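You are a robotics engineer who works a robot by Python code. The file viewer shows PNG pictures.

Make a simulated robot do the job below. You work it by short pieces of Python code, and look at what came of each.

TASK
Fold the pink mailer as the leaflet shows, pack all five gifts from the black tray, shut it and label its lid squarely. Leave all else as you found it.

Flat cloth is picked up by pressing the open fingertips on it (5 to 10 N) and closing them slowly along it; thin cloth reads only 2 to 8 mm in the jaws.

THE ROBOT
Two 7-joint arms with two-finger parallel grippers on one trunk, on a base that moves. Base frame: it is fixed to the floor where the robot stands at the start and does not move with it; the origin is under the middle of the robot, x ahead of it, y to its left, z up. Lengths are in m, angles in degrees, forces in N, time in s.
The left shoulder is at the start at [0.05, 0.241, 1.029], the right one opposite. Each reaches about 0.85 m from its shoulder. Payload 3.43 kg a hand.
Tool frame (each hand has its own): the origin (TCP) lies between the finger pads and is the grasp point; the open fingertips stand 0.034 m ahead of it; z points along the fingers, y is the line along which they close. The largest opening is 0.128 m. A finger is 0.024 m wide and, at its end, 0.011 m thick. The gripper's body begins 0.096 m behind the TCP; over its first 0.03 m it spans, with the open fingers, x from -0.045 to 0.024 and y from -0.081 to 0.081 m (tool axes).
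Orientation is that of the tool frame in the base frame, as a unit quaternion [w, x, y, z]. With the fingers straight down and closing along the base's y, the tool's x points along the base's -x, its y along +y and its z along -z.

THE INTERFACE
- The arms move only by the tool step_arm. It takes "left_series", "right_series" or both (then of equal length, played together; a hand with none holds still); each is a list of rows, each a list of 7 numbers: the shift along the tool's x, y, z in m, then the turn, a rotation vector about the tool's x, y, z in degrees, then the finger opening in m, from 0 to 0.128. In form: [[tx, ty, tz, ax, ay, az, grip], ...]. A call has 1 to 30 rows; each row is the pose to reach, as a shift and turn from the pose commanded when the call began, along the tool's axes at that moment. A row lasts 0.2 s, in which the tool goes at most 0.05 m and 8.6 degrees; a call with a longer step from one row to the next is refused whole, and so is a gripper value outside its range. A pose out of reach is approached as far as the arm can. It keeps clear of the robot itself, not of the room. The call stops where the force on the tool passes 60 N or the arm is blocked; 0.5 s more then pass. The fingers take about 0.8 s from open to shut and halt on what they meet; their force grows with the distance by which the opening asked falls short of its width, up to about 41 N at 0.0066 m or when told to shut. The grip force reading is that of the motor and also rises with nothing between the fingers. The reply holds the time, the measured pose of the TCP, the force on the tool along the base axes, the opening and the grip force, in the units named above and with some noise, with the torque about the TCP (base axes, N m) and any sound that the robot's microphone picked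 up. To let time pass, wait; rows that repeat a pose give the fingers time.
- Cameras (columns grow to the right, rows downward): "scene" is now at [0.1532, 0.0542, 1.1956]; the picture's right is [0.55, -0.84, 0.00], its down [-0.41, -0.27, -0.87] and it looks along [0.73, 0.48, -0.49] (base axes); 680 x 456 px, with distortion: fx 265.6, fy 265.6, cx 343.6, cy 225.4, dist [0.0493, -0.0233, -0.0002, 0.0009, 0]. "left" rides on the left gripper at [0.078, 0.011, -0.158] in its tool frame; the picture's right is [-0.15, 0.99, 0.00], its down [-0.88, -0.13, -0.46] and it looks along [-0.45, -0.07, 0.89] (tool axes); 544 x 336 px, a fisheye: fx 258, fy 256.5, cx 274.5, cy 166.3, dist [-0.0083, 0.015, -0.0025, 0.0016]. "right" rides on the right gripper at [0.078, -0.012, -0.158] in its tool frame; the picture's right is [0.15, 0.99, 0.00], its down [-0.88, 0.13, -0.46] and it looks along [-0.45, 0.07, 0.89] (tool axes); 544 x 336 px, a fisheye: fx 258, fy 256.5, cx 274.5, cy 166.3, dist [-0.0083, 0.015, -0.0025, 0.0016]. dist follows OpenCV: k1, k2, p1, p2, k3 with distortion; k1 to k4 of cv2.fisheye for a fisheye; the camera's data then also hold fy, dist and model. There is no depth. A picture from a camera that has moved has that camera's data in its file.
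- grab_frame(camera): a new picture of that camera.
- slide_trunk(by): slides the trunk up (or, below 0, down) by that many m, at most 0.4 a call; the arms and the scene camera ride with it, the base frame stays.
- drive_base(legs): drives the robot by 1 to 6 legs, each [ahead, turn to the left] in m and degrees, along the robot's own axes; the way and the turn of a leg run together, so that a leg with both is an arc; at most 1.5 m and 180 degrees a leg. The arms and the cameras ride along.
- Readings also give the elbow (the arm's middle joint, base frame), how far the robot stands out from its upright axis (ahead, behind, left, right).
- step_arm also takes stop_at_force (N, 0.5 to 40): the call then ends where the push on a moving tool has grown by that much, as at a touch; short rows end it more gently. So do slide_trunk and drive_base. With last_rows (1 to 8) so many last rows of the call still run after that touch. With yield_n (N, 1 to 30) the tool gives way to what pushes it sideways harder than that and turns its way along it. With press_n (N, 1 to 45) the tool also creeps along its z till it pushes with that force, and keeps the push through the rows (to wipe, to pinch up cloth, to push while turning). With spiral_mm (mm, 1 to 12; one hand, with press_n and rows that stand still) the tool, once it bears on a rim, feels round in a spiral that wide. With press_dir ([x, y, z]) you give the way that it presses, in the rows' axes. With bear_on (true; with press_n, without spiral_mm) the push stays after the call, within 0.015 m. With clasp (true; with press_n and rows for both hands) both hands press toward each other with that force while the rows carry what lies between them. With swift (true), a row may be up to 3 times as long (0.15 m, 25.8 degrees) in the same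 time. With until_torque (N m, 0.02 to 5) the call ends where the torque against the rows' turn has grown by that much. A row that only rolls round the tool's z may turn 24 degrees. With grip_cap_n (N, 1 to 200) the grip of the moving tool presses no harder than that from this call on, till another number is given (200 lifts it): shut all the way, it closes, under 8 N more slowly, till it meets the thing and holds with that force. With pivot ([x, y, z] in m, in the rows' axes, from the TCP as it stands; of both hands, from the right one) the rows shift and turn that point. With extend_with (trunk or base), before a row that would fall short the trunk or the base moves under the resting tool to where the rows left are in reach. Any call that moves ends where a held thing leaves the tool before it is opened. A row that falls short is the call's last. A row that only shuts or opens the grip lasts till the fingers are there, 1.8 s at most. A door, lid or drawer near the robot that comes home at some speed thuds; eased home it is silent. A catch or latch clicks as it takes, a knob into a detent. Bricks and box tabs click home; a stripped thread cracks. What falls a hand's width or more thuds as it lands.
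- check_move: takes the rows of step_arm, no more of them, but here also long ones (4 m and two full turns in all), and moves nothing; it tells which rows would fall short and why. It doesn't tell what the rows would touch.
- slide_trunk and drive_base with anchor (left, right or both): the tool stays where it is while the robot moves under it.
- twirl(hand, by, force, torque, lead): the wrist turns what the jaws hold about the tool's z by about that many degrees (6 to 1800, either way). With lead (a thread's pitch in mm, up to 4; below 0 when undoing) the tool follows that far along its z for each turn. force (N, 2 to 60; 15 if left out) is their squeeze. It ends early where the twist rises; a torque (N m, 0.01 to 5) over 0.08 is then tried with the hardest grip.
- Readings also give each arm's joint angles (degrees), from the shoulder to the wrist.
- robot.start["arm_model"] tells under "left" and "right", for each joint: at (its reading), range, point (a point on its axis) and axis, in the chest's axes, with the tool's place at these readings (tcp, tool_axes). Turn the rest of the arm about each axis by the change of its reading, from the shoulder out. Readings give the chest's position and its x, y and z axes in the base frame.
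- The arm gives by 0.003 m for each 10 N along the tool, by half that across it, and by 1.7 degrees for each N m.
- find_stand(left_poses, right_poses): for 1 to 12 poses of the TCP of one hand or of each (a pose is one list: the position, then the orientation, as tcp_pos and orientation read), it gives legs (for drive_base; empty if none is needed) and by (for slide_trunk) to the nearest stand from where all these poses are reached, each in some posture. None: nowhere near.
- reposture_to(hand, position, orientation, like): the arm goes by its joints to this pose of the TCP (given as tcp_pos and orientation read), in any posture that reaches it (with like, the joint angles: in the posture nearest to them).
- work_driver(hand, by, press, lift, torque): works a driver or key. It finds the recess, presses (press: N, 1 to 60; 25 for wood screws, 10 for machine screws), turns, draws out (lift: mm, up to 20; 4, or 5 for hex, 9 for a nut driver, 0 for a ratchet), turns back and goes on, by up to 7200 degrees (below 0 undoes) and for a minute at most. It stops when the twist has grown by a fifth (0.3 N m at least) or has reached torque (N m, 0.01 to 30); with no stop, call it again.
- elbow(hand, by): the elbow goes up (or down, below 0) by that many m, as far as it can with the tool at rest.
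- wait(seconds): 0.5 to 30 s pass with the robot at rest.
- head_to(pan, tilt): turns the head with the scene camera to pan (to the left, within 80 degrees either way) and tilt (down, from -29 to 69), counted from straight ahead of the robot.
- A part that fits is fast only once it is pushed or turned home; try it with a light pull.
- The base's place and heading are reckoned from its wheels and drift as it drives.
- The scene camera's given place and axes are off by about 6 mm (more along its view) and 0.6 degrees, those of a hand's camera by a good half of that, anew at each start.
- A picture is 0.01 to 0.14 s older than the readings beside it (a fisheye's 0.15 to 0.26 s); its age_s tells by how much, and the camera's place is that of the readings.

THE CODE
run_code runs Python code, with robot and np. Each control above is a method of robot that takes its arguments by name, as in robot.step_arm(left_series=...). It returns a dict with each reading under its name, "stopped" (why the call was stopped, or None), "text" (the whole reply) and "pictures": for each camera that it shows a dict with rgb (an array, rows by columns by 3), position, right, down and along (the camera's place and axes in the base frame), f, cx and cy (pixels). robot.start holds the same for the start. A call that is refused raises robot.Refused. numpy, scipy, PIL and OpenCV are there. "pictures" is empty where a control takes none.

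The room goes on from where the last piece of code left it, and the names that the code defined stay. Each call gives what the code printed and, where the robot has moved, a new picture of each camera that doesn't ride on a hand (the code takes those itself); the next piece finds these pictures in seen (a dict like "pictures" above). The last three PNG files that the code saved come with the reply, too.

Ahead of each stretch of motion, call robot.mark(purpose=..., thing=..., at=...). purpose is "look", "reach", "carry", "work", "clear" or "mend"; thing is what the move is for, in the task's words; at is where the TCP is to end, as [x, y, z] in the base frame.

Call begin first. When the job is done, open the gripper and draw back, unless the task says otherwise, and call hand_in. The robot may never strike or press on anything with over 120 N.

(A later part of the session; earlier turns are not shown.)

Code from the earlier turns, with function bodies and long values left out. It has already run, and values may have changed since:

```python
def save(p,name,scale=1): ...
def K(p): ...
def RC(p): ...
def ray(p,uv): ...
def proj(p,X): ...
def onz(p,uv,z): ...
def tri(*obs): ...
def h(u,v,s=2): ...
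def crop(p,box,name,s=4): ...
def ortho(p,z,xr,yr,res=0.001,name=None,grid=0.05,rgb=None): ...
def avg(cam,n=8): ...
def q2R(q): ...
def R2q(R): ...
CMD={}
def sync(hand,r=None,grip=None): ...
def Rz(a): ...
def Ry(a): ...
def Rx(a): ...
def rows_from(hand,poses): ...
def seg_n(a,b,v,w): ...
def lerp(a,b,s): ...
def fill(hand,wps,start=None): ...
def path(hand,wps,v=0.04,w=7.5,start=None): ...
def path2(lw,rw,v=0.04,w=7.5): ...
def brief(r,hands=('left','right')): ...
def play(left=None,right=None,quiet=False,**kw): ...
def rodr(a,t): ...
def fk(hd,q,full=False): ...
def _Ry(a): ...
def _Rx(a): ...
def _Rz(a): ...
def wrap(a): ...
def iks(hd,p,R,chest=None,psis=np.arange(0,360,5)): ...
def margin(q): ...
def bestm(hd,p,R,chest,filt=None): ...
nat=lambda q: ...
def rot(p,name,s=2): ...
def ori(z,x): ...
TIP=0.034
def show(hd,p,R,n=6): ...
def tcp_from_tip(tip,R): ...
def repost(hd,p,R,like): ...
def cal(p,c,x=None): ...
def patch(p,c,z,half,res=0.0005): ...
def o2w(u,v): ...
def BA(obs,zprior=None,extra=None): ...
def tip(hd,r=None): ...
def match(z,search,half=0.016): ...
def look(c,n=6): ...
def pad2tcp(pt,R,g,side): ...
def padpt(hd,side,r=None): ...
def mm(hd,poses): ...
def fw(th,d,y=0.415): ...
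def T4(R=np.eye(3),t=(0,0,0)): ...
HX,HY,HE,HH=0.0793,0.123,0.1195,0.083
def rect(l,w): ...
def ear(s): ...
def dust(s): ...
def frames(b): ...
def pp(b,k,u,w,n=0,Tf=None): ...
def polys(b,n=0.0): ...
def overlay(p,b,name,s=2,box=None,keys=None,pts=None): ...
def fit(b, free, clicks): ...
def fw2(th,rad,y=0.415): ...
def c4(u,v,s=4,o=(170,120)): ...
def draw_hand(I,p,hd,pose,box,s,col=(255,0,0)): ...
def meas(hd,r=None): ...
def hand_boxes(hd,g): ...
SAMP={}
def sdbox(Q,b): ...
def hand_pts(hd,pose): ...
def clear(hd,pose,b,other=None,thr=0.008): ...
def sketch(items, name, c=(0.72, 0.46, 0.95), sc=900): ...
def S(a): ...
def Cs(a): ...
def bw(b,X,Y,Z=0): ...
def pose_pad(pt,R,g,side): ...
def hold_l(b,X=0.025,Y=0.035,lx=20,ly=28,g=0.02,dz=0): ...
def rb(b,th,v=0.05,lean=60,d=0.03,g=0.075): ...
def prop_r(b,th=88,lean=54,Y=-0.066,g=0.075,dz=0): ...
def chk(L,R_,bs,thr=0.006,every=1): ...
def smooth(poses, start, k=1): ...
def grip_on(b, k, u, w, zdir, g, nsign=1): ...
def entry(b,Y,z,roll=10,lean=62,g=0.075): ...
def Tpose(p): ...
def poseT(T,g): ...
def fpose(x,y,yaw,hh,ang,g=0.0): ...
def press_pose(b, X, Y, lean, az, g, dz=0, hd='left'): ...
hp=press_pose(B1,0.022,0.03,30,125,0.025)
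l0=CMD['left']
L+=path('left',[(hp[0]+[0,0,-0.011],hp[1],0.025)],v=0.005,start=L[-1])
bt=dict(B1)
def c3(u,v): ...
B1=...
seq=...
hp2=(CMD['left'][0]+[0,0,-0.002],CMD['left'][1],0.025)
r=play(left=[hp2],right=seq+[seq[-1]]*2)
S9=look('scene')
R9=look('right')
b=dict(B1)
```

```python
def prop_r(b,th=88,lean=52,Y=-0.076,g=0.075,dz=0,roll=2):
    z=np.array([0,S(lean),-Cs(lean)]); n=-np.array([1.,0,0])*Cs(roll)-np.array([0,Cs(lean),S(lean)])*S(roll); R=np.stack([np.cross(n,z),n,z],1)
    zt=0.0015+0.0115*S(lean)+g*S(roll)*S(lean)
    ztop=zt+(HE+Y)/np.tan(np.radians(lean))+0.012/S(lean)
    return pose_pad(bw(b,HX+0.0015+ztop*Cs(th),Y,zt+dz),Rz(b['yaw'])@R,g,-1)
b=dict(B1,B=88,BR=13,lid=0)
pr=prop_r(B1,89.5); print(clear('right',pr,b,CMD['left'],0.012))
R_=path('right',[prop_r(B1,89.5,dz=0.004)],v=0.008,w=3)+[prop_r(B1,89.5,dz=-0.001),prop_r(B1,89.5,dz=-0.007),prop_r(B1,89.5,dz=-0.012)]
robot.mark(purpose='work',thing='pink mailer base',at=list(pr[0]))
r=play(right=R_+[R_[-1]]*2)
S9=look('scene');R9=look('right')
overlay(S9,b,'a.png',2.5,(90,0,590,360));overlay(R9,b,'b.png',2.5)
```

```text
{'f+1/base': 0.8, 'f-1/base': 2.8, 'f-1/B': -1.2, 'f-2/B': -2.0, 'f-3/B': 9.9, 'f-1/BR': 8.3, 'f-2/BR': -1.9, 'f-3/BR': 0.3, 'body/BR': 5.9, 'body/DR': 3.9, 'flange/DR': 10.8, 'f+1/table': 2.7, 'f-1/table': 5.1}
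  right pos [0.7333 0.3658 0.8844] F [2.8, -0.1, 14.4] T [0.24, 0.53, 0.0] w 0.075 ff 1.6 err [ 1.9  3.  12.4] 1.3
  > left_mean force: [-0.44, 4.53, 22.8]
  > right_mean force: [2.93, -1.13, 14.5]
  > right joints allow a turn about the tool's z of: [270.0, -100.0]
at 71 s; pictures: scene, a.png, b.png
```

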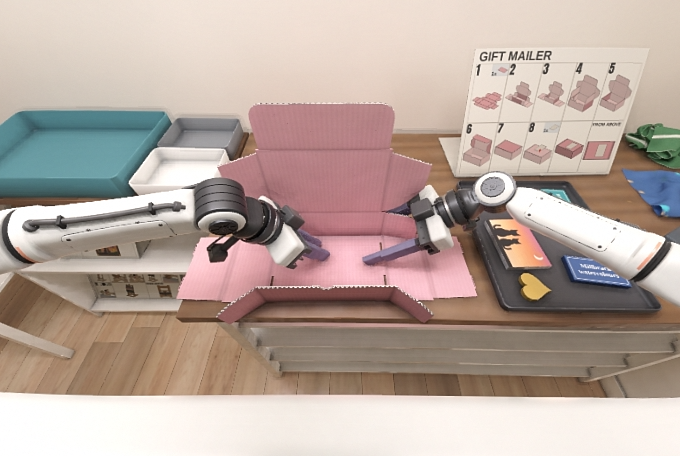

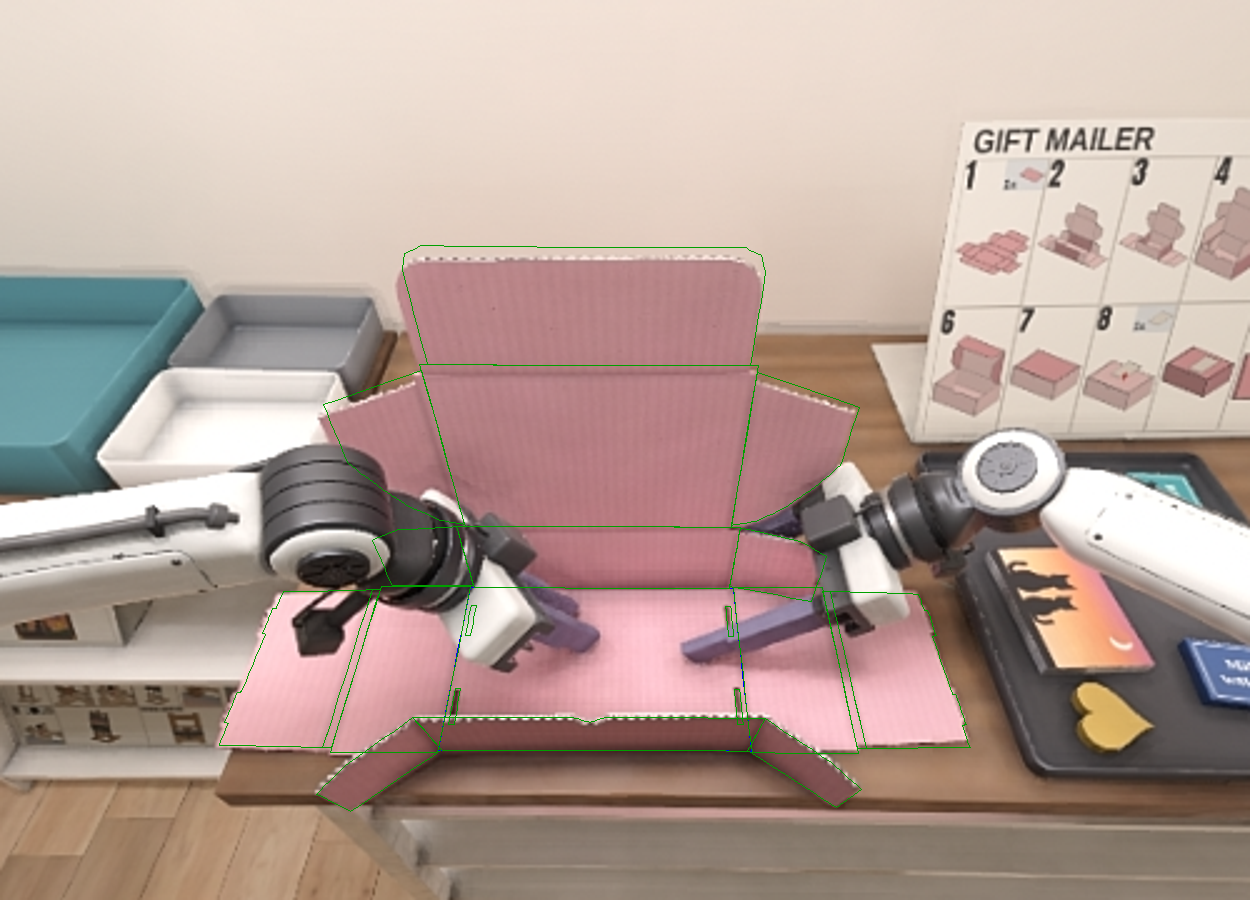

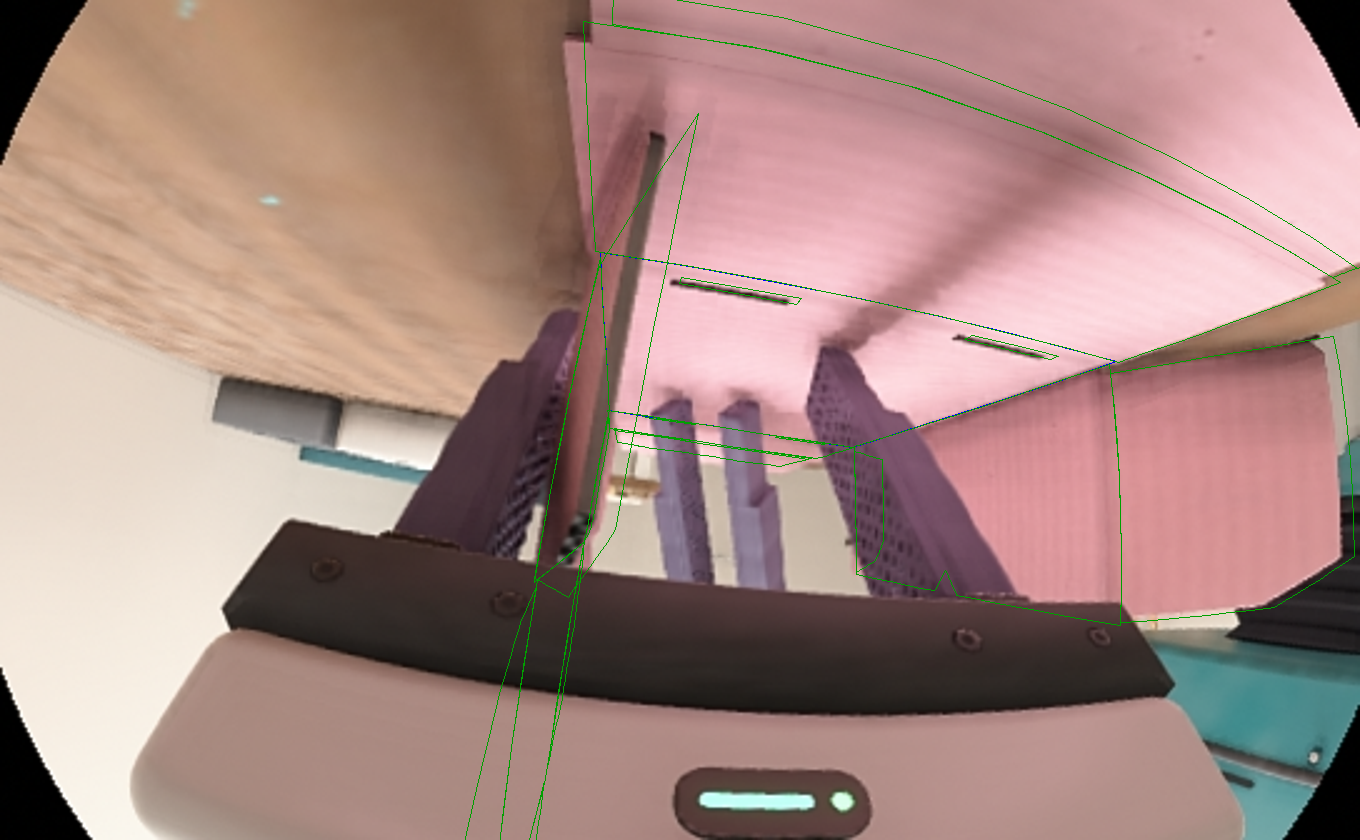

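```python
def lean_R(b,lean,az):
    d=np.array([Cs(az),S(az),0]); return Rz(b['yaw'])@ori(-d*S(lean)-np.array([0,0,Cs(lean)]),d if lean<89 else [0,0,-1])
def touch(b,k,u,w,R,g,side=0,gap=0.0,face=-1):
    # finger tip (side 0: both shut, +-1: that finger) against panel k's outer (face=-1) or inner (+1) face
    T=frames(b)[k]; n=-face*T[:3,2]      # pushing direction
    cy=0 if side==0 else side*(g/2+0.0055); hy=(g/2+0.011) if side==0 else 0.0055
    sup=abs(R[:,0]@n)*0.0115+abs(R[:,1]@n)*hy
    c=(T@np.array([u,w,0,1.]))[:3]-n*(0.0015+sup+gap)
    return (c-R@np.array([0,cy,TIP]),R,g)
B2=dict(B1,B=86.5,BR=10,lid=0,F=82,x=0.6875)
sch=[(-6,84,42),(10,86,42),(25,90,42),(40,94,41),(55,99,40),(70,104,39),(85,110,38),(100,117,37),(115,124,36),(130,131,35),(143,138,35),(155,144,35),(164,148,35),(170,150,35)]
sw=[touch(dict(B2,BL=f),'BL',0.056,-0.026,lean_R(B2,ln,az),0.0) for f,az,ln in sch]
for (f,_,_),p in zip(sch,sw): print(f,mm('left',[p]),clear('left',p,dict(B2,BL=f),CMD['right']))
sketch([(dict(B2,BL=sch[i][0]),sw[i],CMD['right']) for i in(0,6,13)],'a.png')
```

```text
-6 [39] {'f-1/BL': -1.3, 'f-2/BL': -5.3}
10 [40] {'f-1/BL': 0.3, 'f-2/BL': -0.7}
25 [44] {'f-1/BL': 0.6, 'f-2/BL': 3.7}
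40 [47] {'f-1/BL': 0.3, 'f-2/BL': 8.0}
55 [46] {'f+1/BL': 7.8, 'f-1/BL': 0.9}
70 [39] {'f+1/BL': 6.2, 'f-1/BL': 0.5}
85 [32] {'f+1/BL': 4.7, 'f-1/BL': 0.9}
100 [27] {'f+1/BL': 3.6, 'f-1/BL': 0.6}
115 [23] {'f+1/BL': 2.0, 'f-1/BL': 0.8}
130 [21] {'f+1/BL': 0.5, 'f-1/BL': 0.5}
143 [20] {'f+1/BL': 0.3, 'f-1/BL': 1.3}
155 [20] {'f+1/BL': 0.2, 'f-1/BL': 2.5}
164 [21] {'f+1/BL': 0.1, 'f-1/BL': 3.3}
170 [22] {'f+1/BL': 0.4, 'f-1/BL': 3.9}
at 71 s; pictures: a.png
```

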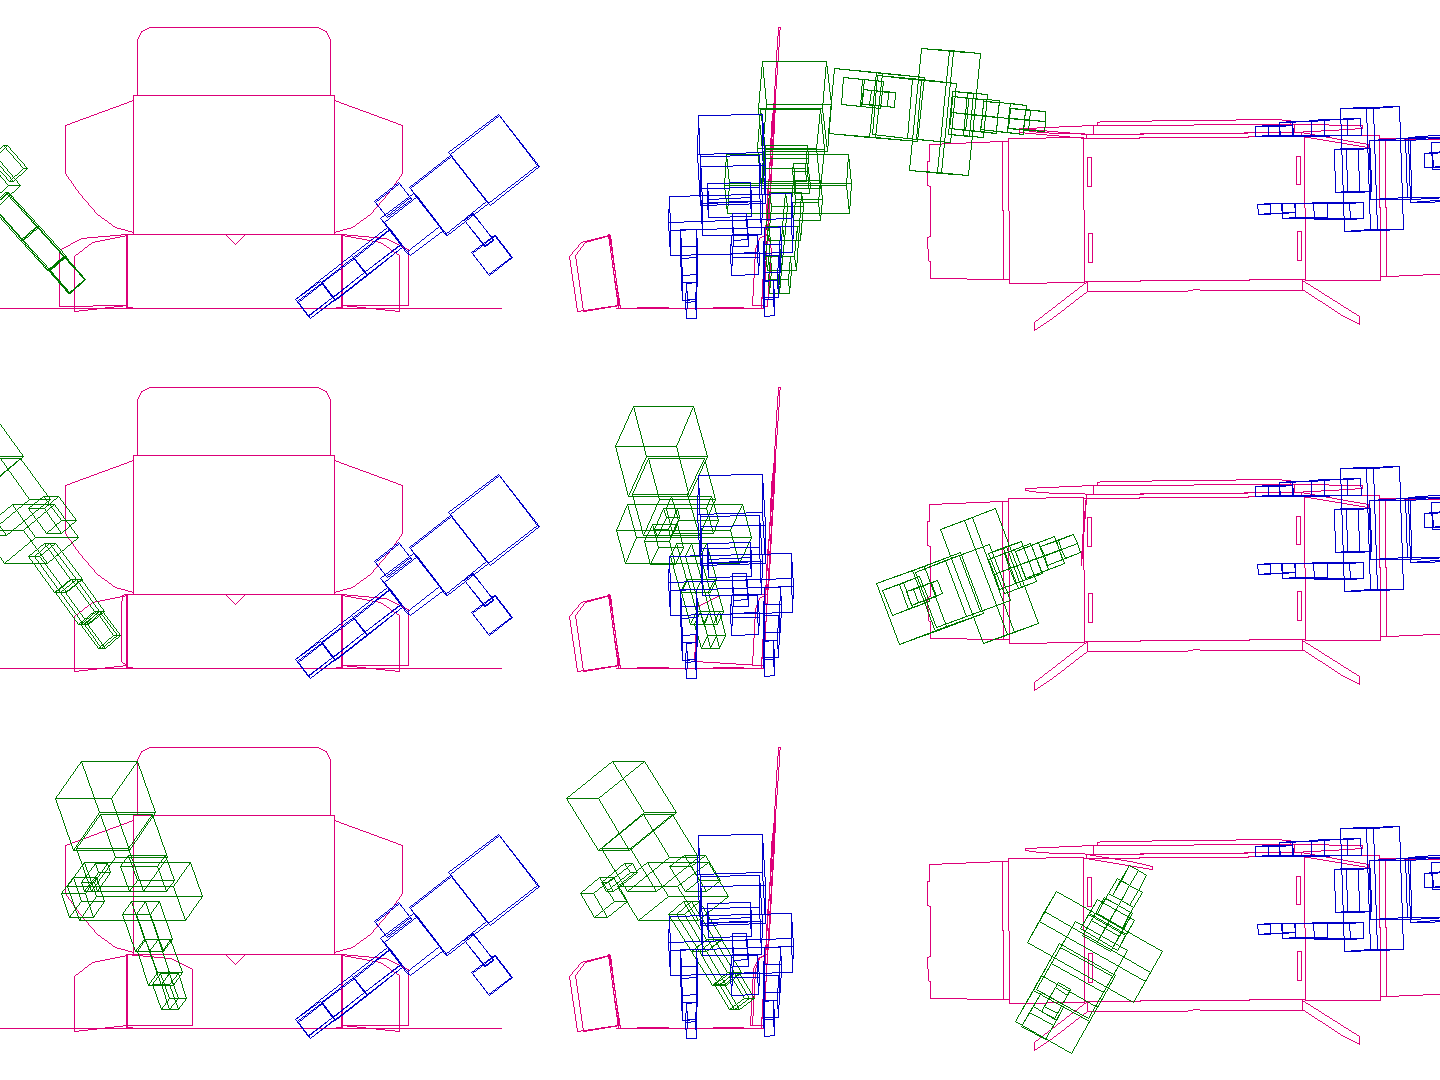

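```python
def tp(b,X,Y,Z,R,g): return (tcp_from_tip(bw(b,X,Y,Z),R),R,g)
l0=CMD['left']
Ra=lean_R(B2,42,84)
L=path('left',[(l0[0]+[0,0.004,0.03],None,0.02),tp(B2,0.035,0.215,0.04,lean_R(B2,39,96),0.004),tp(B2,0.075,0.235,0.035,Ra,0.0),tp(B2,0.108,0.225,0.03,Ra,0.0),(sw[0][0]+[0.008,0,0],Ra,0.0)],v=0.035)
L=smooth(L,l0)
chk(L,None,dict(B2,BL=0))
back=[sw[i] for i in (12,11,10,9,8,7,6)]+[touch(dict(B2,BL=62),'BL',0.056,-0.026,lean_R(B2,38,106),0.0)]
r0=CMD['right']; yv=r0[1][:,1]
prR=(r0[0]-yv*0.0016+[0,0,-0.006],r0[1],0.0783)
print(robot.check_move(left_series=rows_from('left',(L+sw)[:30]))['text'])
```

```text
12 rows; every row is in reach
every row is in reach
at 71 s; pictures: scene
```

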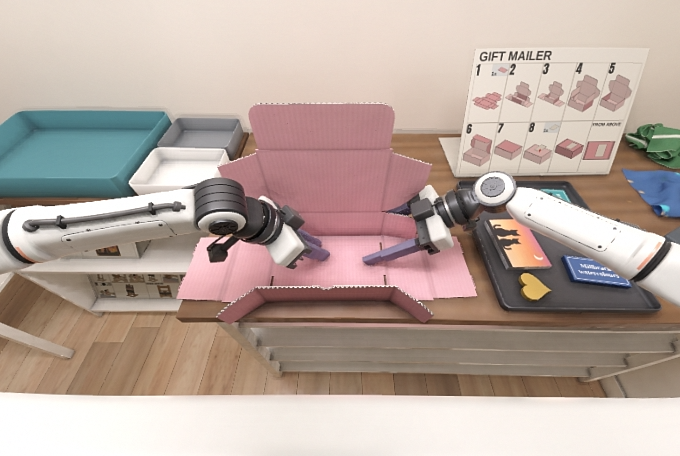

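```python
robot.mark(purpose='reach',thing='pink mailer left back ear',at=list(L[-1][0]))
r=play(left=[l0]+L,right=[prR])
S9=look('scene');R9=look('right')
b=dict(B2,BL=0)
overlay(S9,b,'a.png',2.5,(90,0,590,360));overlay(R9,b,'b.png',2.5)
```

```text
left pos [0.7957 0.6636 0.9054] F [0.1, 0.4, 0.2] T [0.01, 0.0, -0.01] w 0.0 ff 8.4 err [-0.1  0.2  3.8] 0.2
  right pos [0.7364 0.3664 0.8827] F [2.1, 0.6, 23.0] T [0.41, 0.96, 0.07] w 0.0781 ff 1.4 err [ 3.4  3.5 16.6] 2.3
  > left joints allow a turn about the tool's z of: [80.0, -270.0]
  > right joints allow a turn about the tool's z of: [270.0, -100.0]
at 74 s; pictures: scene, a.png, b.png
```

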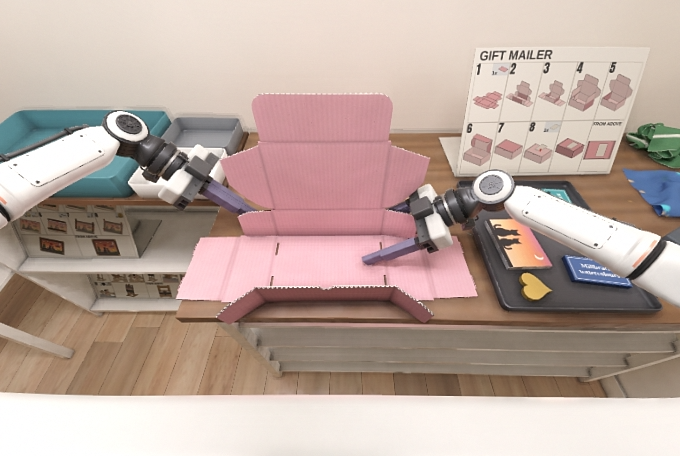

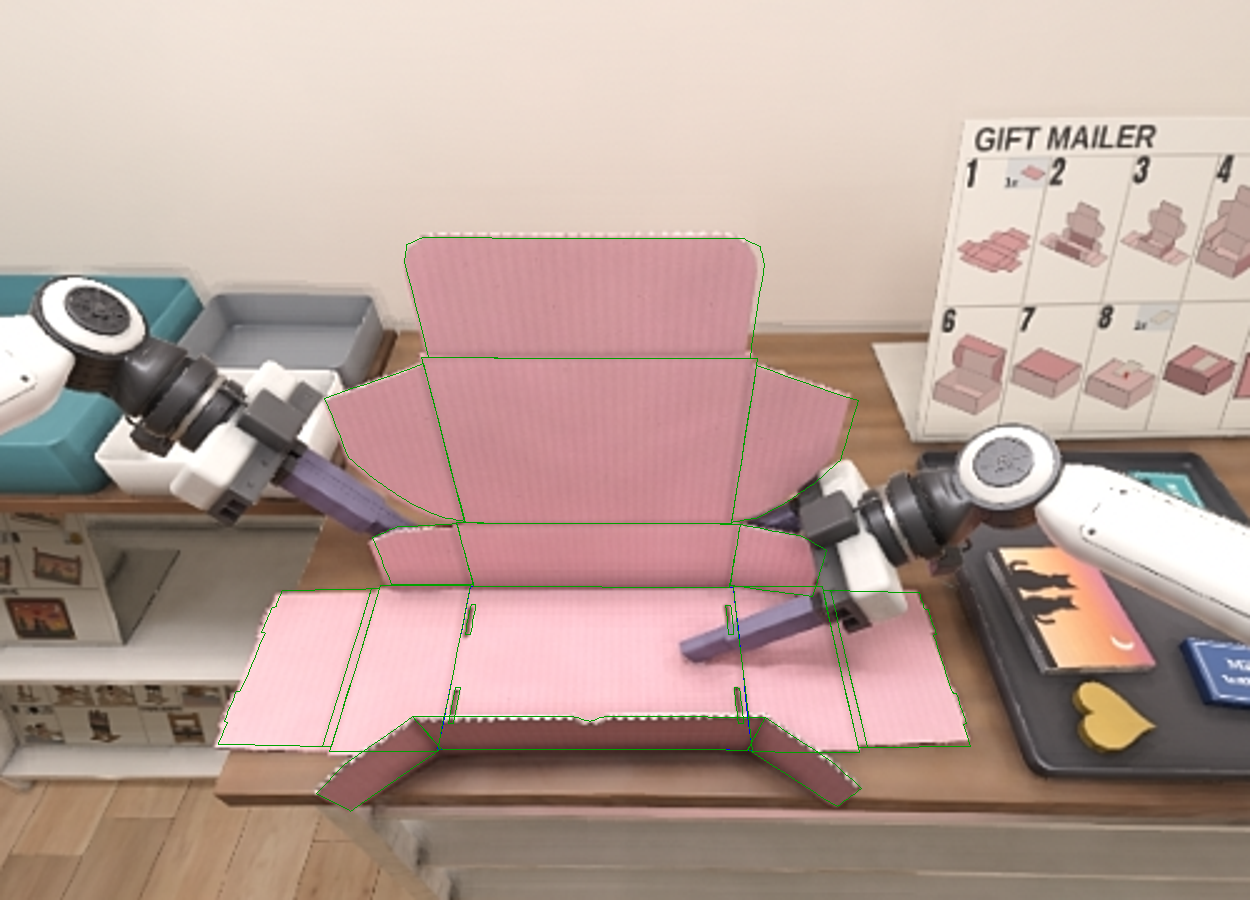

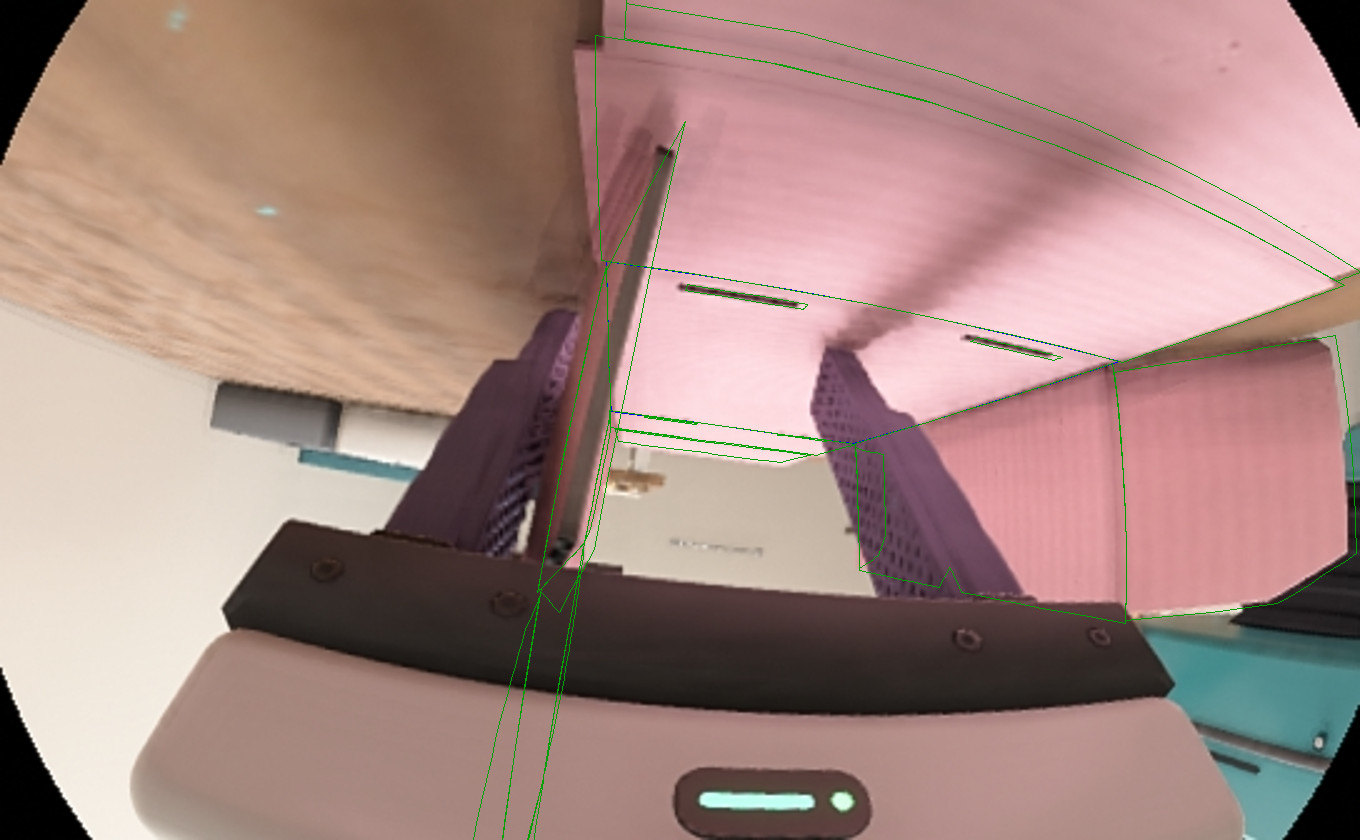

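```python
robot.mark(purpose='work',thing='pink mailer left back ear',at=list(sw[-1][0]))
r=play(left=sw+[sw[-1]])
Sx=look('scene',3)
r=play(left=back+[back[-1]])
S9=look('scene');R9=look('right')
overlay(Sx,dict(B2,BL=170),'c.png',4,(170,120,500,340))
b=dict(B2,BL=82)
overlay(S9,b,'a.png',4,(170,120,500,340));overlay(R9,b,'b.png',2.5)
```

```text
left pos [0.7267 0.542  0.9073] F [-0.3, 0.3, 0.9] T [0.02, -0.01, -0.03] w 0.0 ff 8.3 err [-1.  -0.9  0.6] 0.3
  > left joints allow a turn about the tool's z of: [270.0, -180.0]
  left pos [0.7194 0.6469 0.9053] F [0.5, -0.2, 0.3] T [-0.03, 0.02, -0.01] w 0.0 ff 9.0 err [ 0.2  0.7 -1.5] 0.6
  > left joints allow a turn about the tool's z of: [120.0, -220.0]
at 80 s; pictures: scene, c.png, a.png, b.png
```

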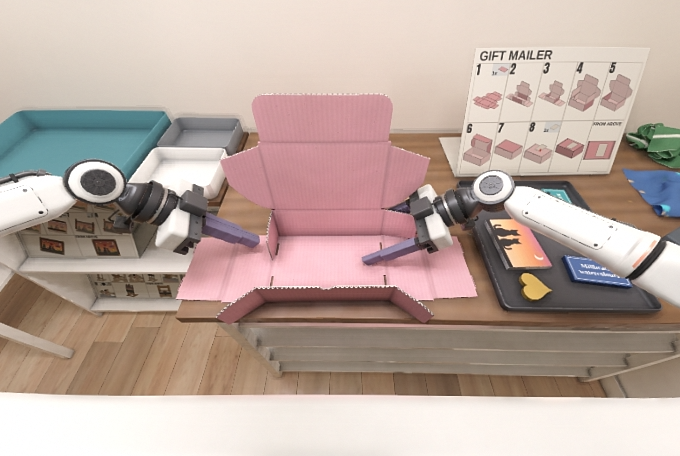

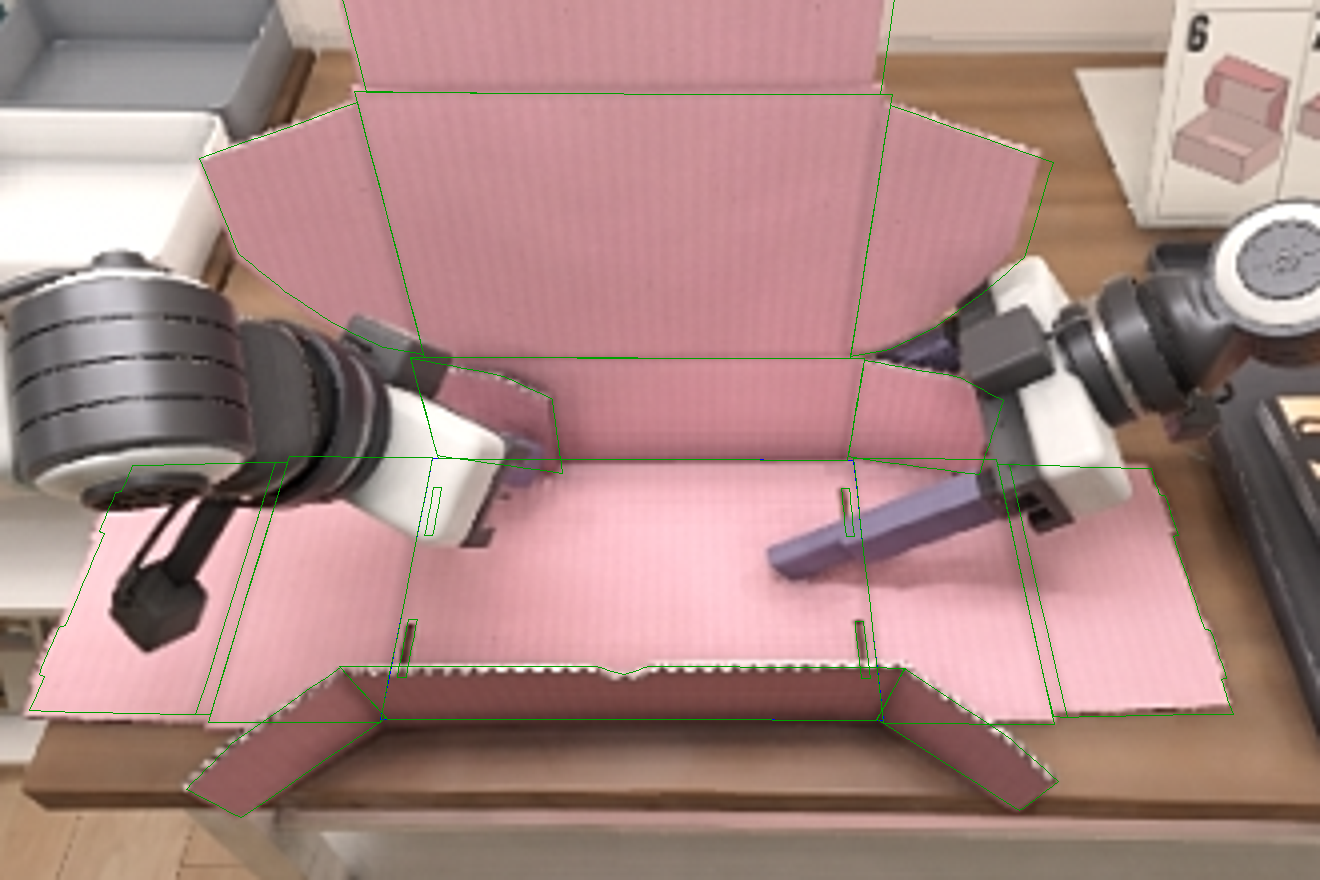

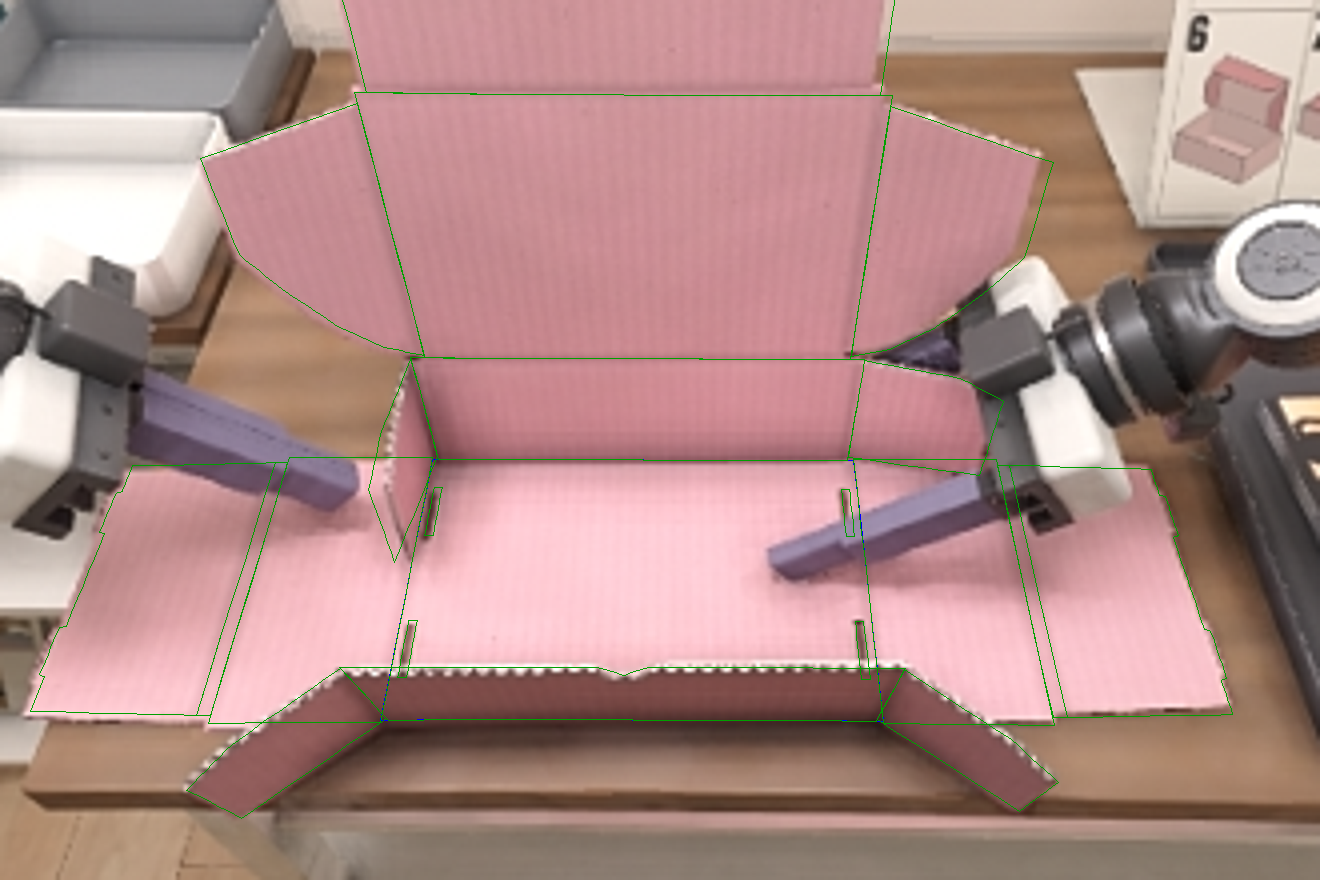

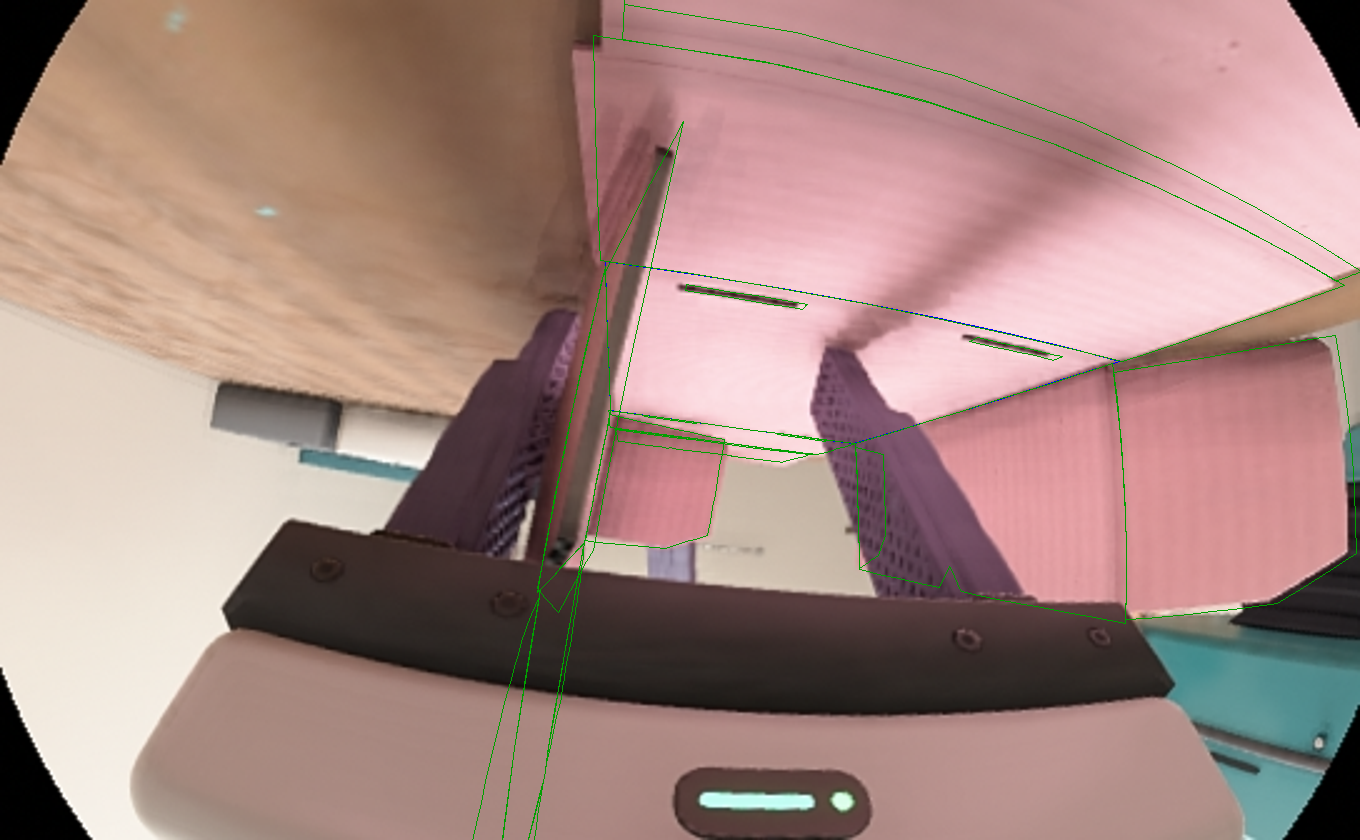

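```python
B2.update(BL=88,B=86,x=0.6872,y=0.4668)
def front_ear(b,f,s,Fw,lean=0,az=90,u=0.052,v=0.02):
    # s=+1 left hand/left ear, -1 right. pusher is the finger on the +X side
    k='FL' if s>0 else 'FR'; bb=dict(b,F=Fw); bb[k]=f
    d=np.array([Cs(az),s*S(az),0]); z=-d*S(lean)-np.array([0,0,Cs(lean)])
    y=np.array([s*1.,0,0]); y=y-z*(y@z); y/=np.linalg.norm(y)
    R=Rz(b['yaw'])@np.stack([np.cross(y,z),y,z],1)
    p=touch(bb,k,u,s*v,R,0.0,side=s)
    pad=Rz(-b['yaw'])@(p[0]+TIP*R[:,2]-bw(b,0,0))
    Xo=np.interp(f,[100,150],[-0.101,-0.0865])
    g=max(0.0,pad[0]-Xo)
    return touch(bb,k,u,s*v,R,g,side=s),bb
fs=[(-52,82),(-38,83),(-22,85),(-5,87),(12,88),(30,88),(48,88),(66,88),(84,88),(102,88),(119,87),(135,87),(149,87),(160,87),(168,87),(172,87)]
fe=[front_ear(B2,f,1,Fw) for f,Fw in fs]
for (f,_),(p,bb) in zip(fs,fe): print(f,np.round(p[0],3),round(p[2],3),mm('left',[p]),clear('left',p,bb,CMD['right']))
```

```text
-52 [0.549 0.606 0.898] 0.0 [7] {'f+1/FL': -2.0, 'f+2/FL': -6.1, 'f-1/FL': 3.8, 'f-2/FL': 1.8}
-38 [0.557 0.618 0.9  ] 0.0 [8] {'f+1/FL': -1.9, 'f+2/FL': -7.1, 'f-1/FL': 5.6, 'f-2/FL': 3.3}
-22 [0.57  0.629 0.903] 0.0 [10] {'f+1/FL': -1.5, 'f+2/FL': -7.3, 'f-1/FL': 7.4, 'f-2/FL': 5.8}
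-5 [0.586 0.637 0.905] 0.003 [13] {'f+1/FL': -1.4, 'f+2/FL': -7.3}
12 [0.593 0.638 0.906] 0.017 [14] {'f+1/FL': -0.7, 'f+2/FL': -5.9}
30 [0.6   0.637 0.906] 0.031 [16] {'f+1/FL': -0.1, 'f+2/FL': -4.6}
48 [0.607 0.631 0.907] 0.045 [18] {'f+1/FL': -0.1, 'f+2/FL': -3.8}
66 [0.614 0.62  0.907] 0.057 [19] {'f+1/FL': 0.0, 'f+2/FL': -2.4}
84 [0.618 0.605 0.907] 0.066 [21] {'f+1/FL': 0.0, 'f+2/FL': -1.1}
102 [0.62  0.589 0.907] 0.069 [22] {'f+1/FL': 0.4, 'f+2/FL': 0.0}
119 [0.622 0.573 0.908] 0.062 [24] {'f+1/FL': 0.3, 'f+2/FL': 0.9}
135 [0.621 0.559 0.908] 0.051 [25] {'f-1/F': 7.1, 'f-2/F': 5.7, 'f+1/FL': 0.1, 'f+2/FL': 1.6}
149 [0.619 0.547 0.907] 0.038 [25] {'f-1/F': 3.1, 'f-2/F': 1.6, 'f+1/FL': 0.4, 'f+2/FL': 1.3}
160 [0.614 0.54  0.907] 0.028 [25] {'f-1/F': 2.8, 'f-2/F': 1.4, 'f+1/FL': 0.4, 'f+2/FL': 2.0}
168 [0.61  0.537 0.907] 0.02 [24] {'f-1/F': 2.9, 'f-2/F': 1.4, 'f+1/FL': 0.5, 'f+2/FL': 1.8}
172 [0.608 0.535 0.906] 0.016 [24] {'f-1/F': 2.9, 'f-2/F': 1.4, 'f+1/FL': 0.5, 'f+2/FL': 1.8, 'f-2/FL': 6.9}
at 80 s; pictures: none, as the robot has not moved
```

```python
def gap(hd,pose,b,k,parts):
    Q=((SAMP[k]@frames(b)[k].T)[:,:3]-pose[0])@pose[1]; HB=hand_boxes(hd,pose[2])
    return min(sdbox(Q,HB[n]).min() for n in parts)-0.0015
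def settle(hd,pose,b,k,parts,face=-1):
    n=-face*frames(b)[k][:3,2]; p=pose[0]-n*0.03
    for _ in range(12): p=p+n*gap(hd,(p,pose[1],pose[2]),b,k,parts)
    return (p,pose[1],pose[2])
def front_seq(b,s,fs):
    hd='left' if s>0 else 'right'; fp='f+' if s>0 else 'f-'; out=[]
    for f,Fw in fs:
        ln=np.interp(f,[-30,50],[9,0])
        p,bb=front_ear(b,f,s,Fw,lean=ln,az=0)
        if f<100: p=settle(hd,p,bb,'FL' if s>0 else 'FR',[fp+'1',fp+'2',fp+'3'])
        out.append((p,bb))
    return out
fs=[(-45,82),(-33,83),(-19,85),(-4,87),(12,88),(30,88),(48,88),(66,88),(84,88),(102,88),(119,87),(135,87),(149,87),(160,87),(168,87),(172,87)]
fe=front_seq(B2,1,fs)
for (f,_),(p,bb) in zip(fs,fe): print(f,np.round(p[0],3),round(p[2],3),mm('left',[p]),clear('left',p,bb,CMD['right'],0.004))
l0=CMD['left']; R0=fe[0][0][1]
Ra=lerp(l0,fe[0][0],0.45)[1]
L=path('left',[tp(B2,-0.05,0.21,0.035,Ra,0.0),tp(B2,-0.14,0.215,0.025,lerp(l0,fe[0][0],0.9)[1],0.0),tp(B2,-0.172,0.175,0.02,R0,0.0),fe[0][0]],v=0.03)
L=smooth(L,l0)
chk(L+[p for p,_ in fe[1:]],None,None)
chk(L,None,B2,0.01)
```

```text
-45 [0.546 0.6   0.898] 0.0 [15] {'f+2/FL': 0.0}
-33 [0.55  0.612 0.899] 0.0 [15] {'f+2/FL': 0.0}
-19 [0.561 0.626 0.902] 0.0 [15] {'f+2/FL': 0.0}
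-4 [0.577 0.636 0.905] 0.004 [16] {'f+2/FL': -0.0}
12 [0.585 0.641 0.906] 0.017 [16] {'f+2/FL': 0.0}
30 [0.595 0.641 0.907] 0.031 [17] {'f+2/FL': 0.0}
48 [0.604 0.634 0.907] 0.045 [17] {'f+2/FL': 0.0}
66 [0.612 0.623 0.907] 0.057 [19] {'f+1/FL': 3.0, 'f+2/FL': -0.0}
84 [0.618 0.606 0.907] 0.066 [21] {'f+1/FL': 1.2, 'f+2/FL': -0.0}
102 [0.62  0.589 0.907] 0.069 [22] {'f+1/FL': 0.4, 'f+2/FL': 0.0}
119 [0.622 0.573 0.908] 0.062 [24] {'f+1/FL': 0.3, 'f+2/FL': 0.9}
135 [0.621 0.559 0.908] 0.051 [25] {'f+1/FL': 0.1, 'f+2/FL': 1.6}
149 [0.619 0.547 0.907] 0.038 [25] {'f-1/F': 3.1, 'f-2/F': 1.6, 'f+1/FL': 0.4, 'f+2/FL': 1.3}
160 [0.614 0.54  0.907] 0.028 [25] {'f-1/F': 2.8, 'f-2/F': 1.4, 'f+1/FL': 0.4, 'f+2/FL': 2.0}
168 [0.61  0.537 0.907] 0.02 [24] {'f-1/F': 2.9, 'f-2/F': 1.4, 'f+1/FL': 0.5, 'f+2/FL': 1.8}
172 [0.608 0.535 0.906] 0.016 [24] {'f-1/F': 2.9, 'f-2/F': 1.4, 'f+1/FL': 0.5, 'f+2/FL': 1.8}
26 rows; every row is in reach
7 L {'f+1/FL': 7.5, 'f+2/FL': 4.0} R {}
8 L {'f+2/FL': 7.4} R {}
9 L {'f+2/FL': 6.3} R {}
10 L {'f+2/FL': 5.0} R {}
11 rows; every row is in reach
at 80 s; pictures: scene
```

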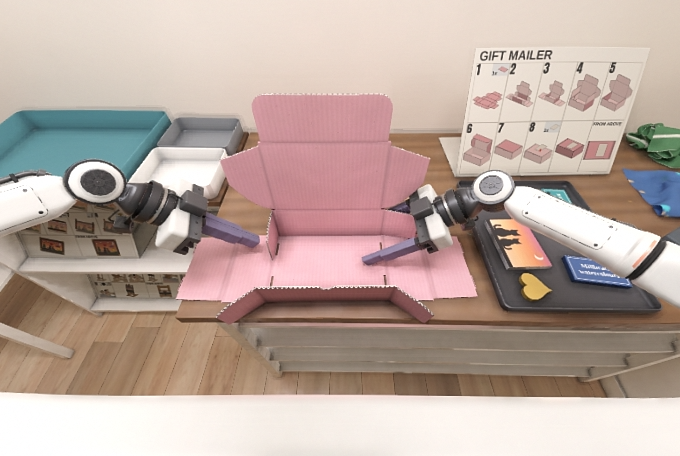

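```python
L=path('left',[tp(B2,-0.05,0.215,0.035,Ra,0.0),tp(B2,-0.145,0.222,0.025,lerp(l0,fe[0][0],0.9)[1],0.0),tp(B2,-0.178,0.178,0.02,R0,0.0),fe[0][0]],v=0.03)
L=smooth(L,l0)
sq=[p for p,_ in fe]
def lead(sq):
    return [(p[0],p[1],max(p[2],sq[min(i+1,len(sq)-1)][2])) for i,p in enumerate(sq)]
robot.mark(purpose='reach',thing='pink mailer left front ear',at=list(L[-1][0]))
r=play(left=L)
robot.mark(purpose='work',thing='pink mailer left front ear',at=list(sq[-1][0]))
r=play(left=lead(sq)[1:]+[sq[-1]]*2)
Sx=look('scene',3);Rx_=look('right',3)
bk=lead([sq[i] for i in (14,13,12,11,10,9,8,7,6)])
r=play(left=bk+[bk[-1]])
S9=look('scene');R9=look('right')
overlay(Rx_,dict(B2,FL=170,F=87),'c.png',2.5)
b=dict(B2,FL=82)
overlay(S9,b,'a.png',4,(170,120,500,340));overlay(R9,b,'b.png',2.5)
```

```text
left pos [0.545  0.5989 0.8957] F [0.1, -0.6, 0.8] T [0.01, 0.02, 0.0] w 0.0 ff 9.1 err [-1.2 -1.5 -1.9] 0.2
  > left joints allow a turn about the tool's z of: [160.0, -180.0]
  left pos [0.6212 0.5851 0.9073] F [-1.4, 2.0, -0.2] T [0.02, 0.01, 0.05] w 0.0448 ff 0.0 err [0. 0. 0.] 0.0
  > left joints allow a turn about the tool's z of: [170.0, -180.0]
  > stops so far: 1, the hardest at 63 N
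  > stopped in row 12 (left hand): the force on the tool passed its limit at 63 N (the readings are from after the stop); the commanded pose is now the measured one
  STOPPED stopped in row 12 (left hand): the force on the tool passed its limit at 63 N (the readings are from after the stop); the commanded pose is now the measured one
  left pos [0.6007 0.6344 0.9071] F [0.0, 0.4, 0.2] T [0.02, 0.02, -0.02] w 0.0446 ff 0.0 err [-3.2 -0.1  0.6] 1.2
  > left joints allow a turn about the tool's z of: [150.0, -190.0]
  > stops so far: 1, the hardest at 63 N
at 89 s; hardest force stop 63 N; pictures: scene, c.png, a.png, b.png
```

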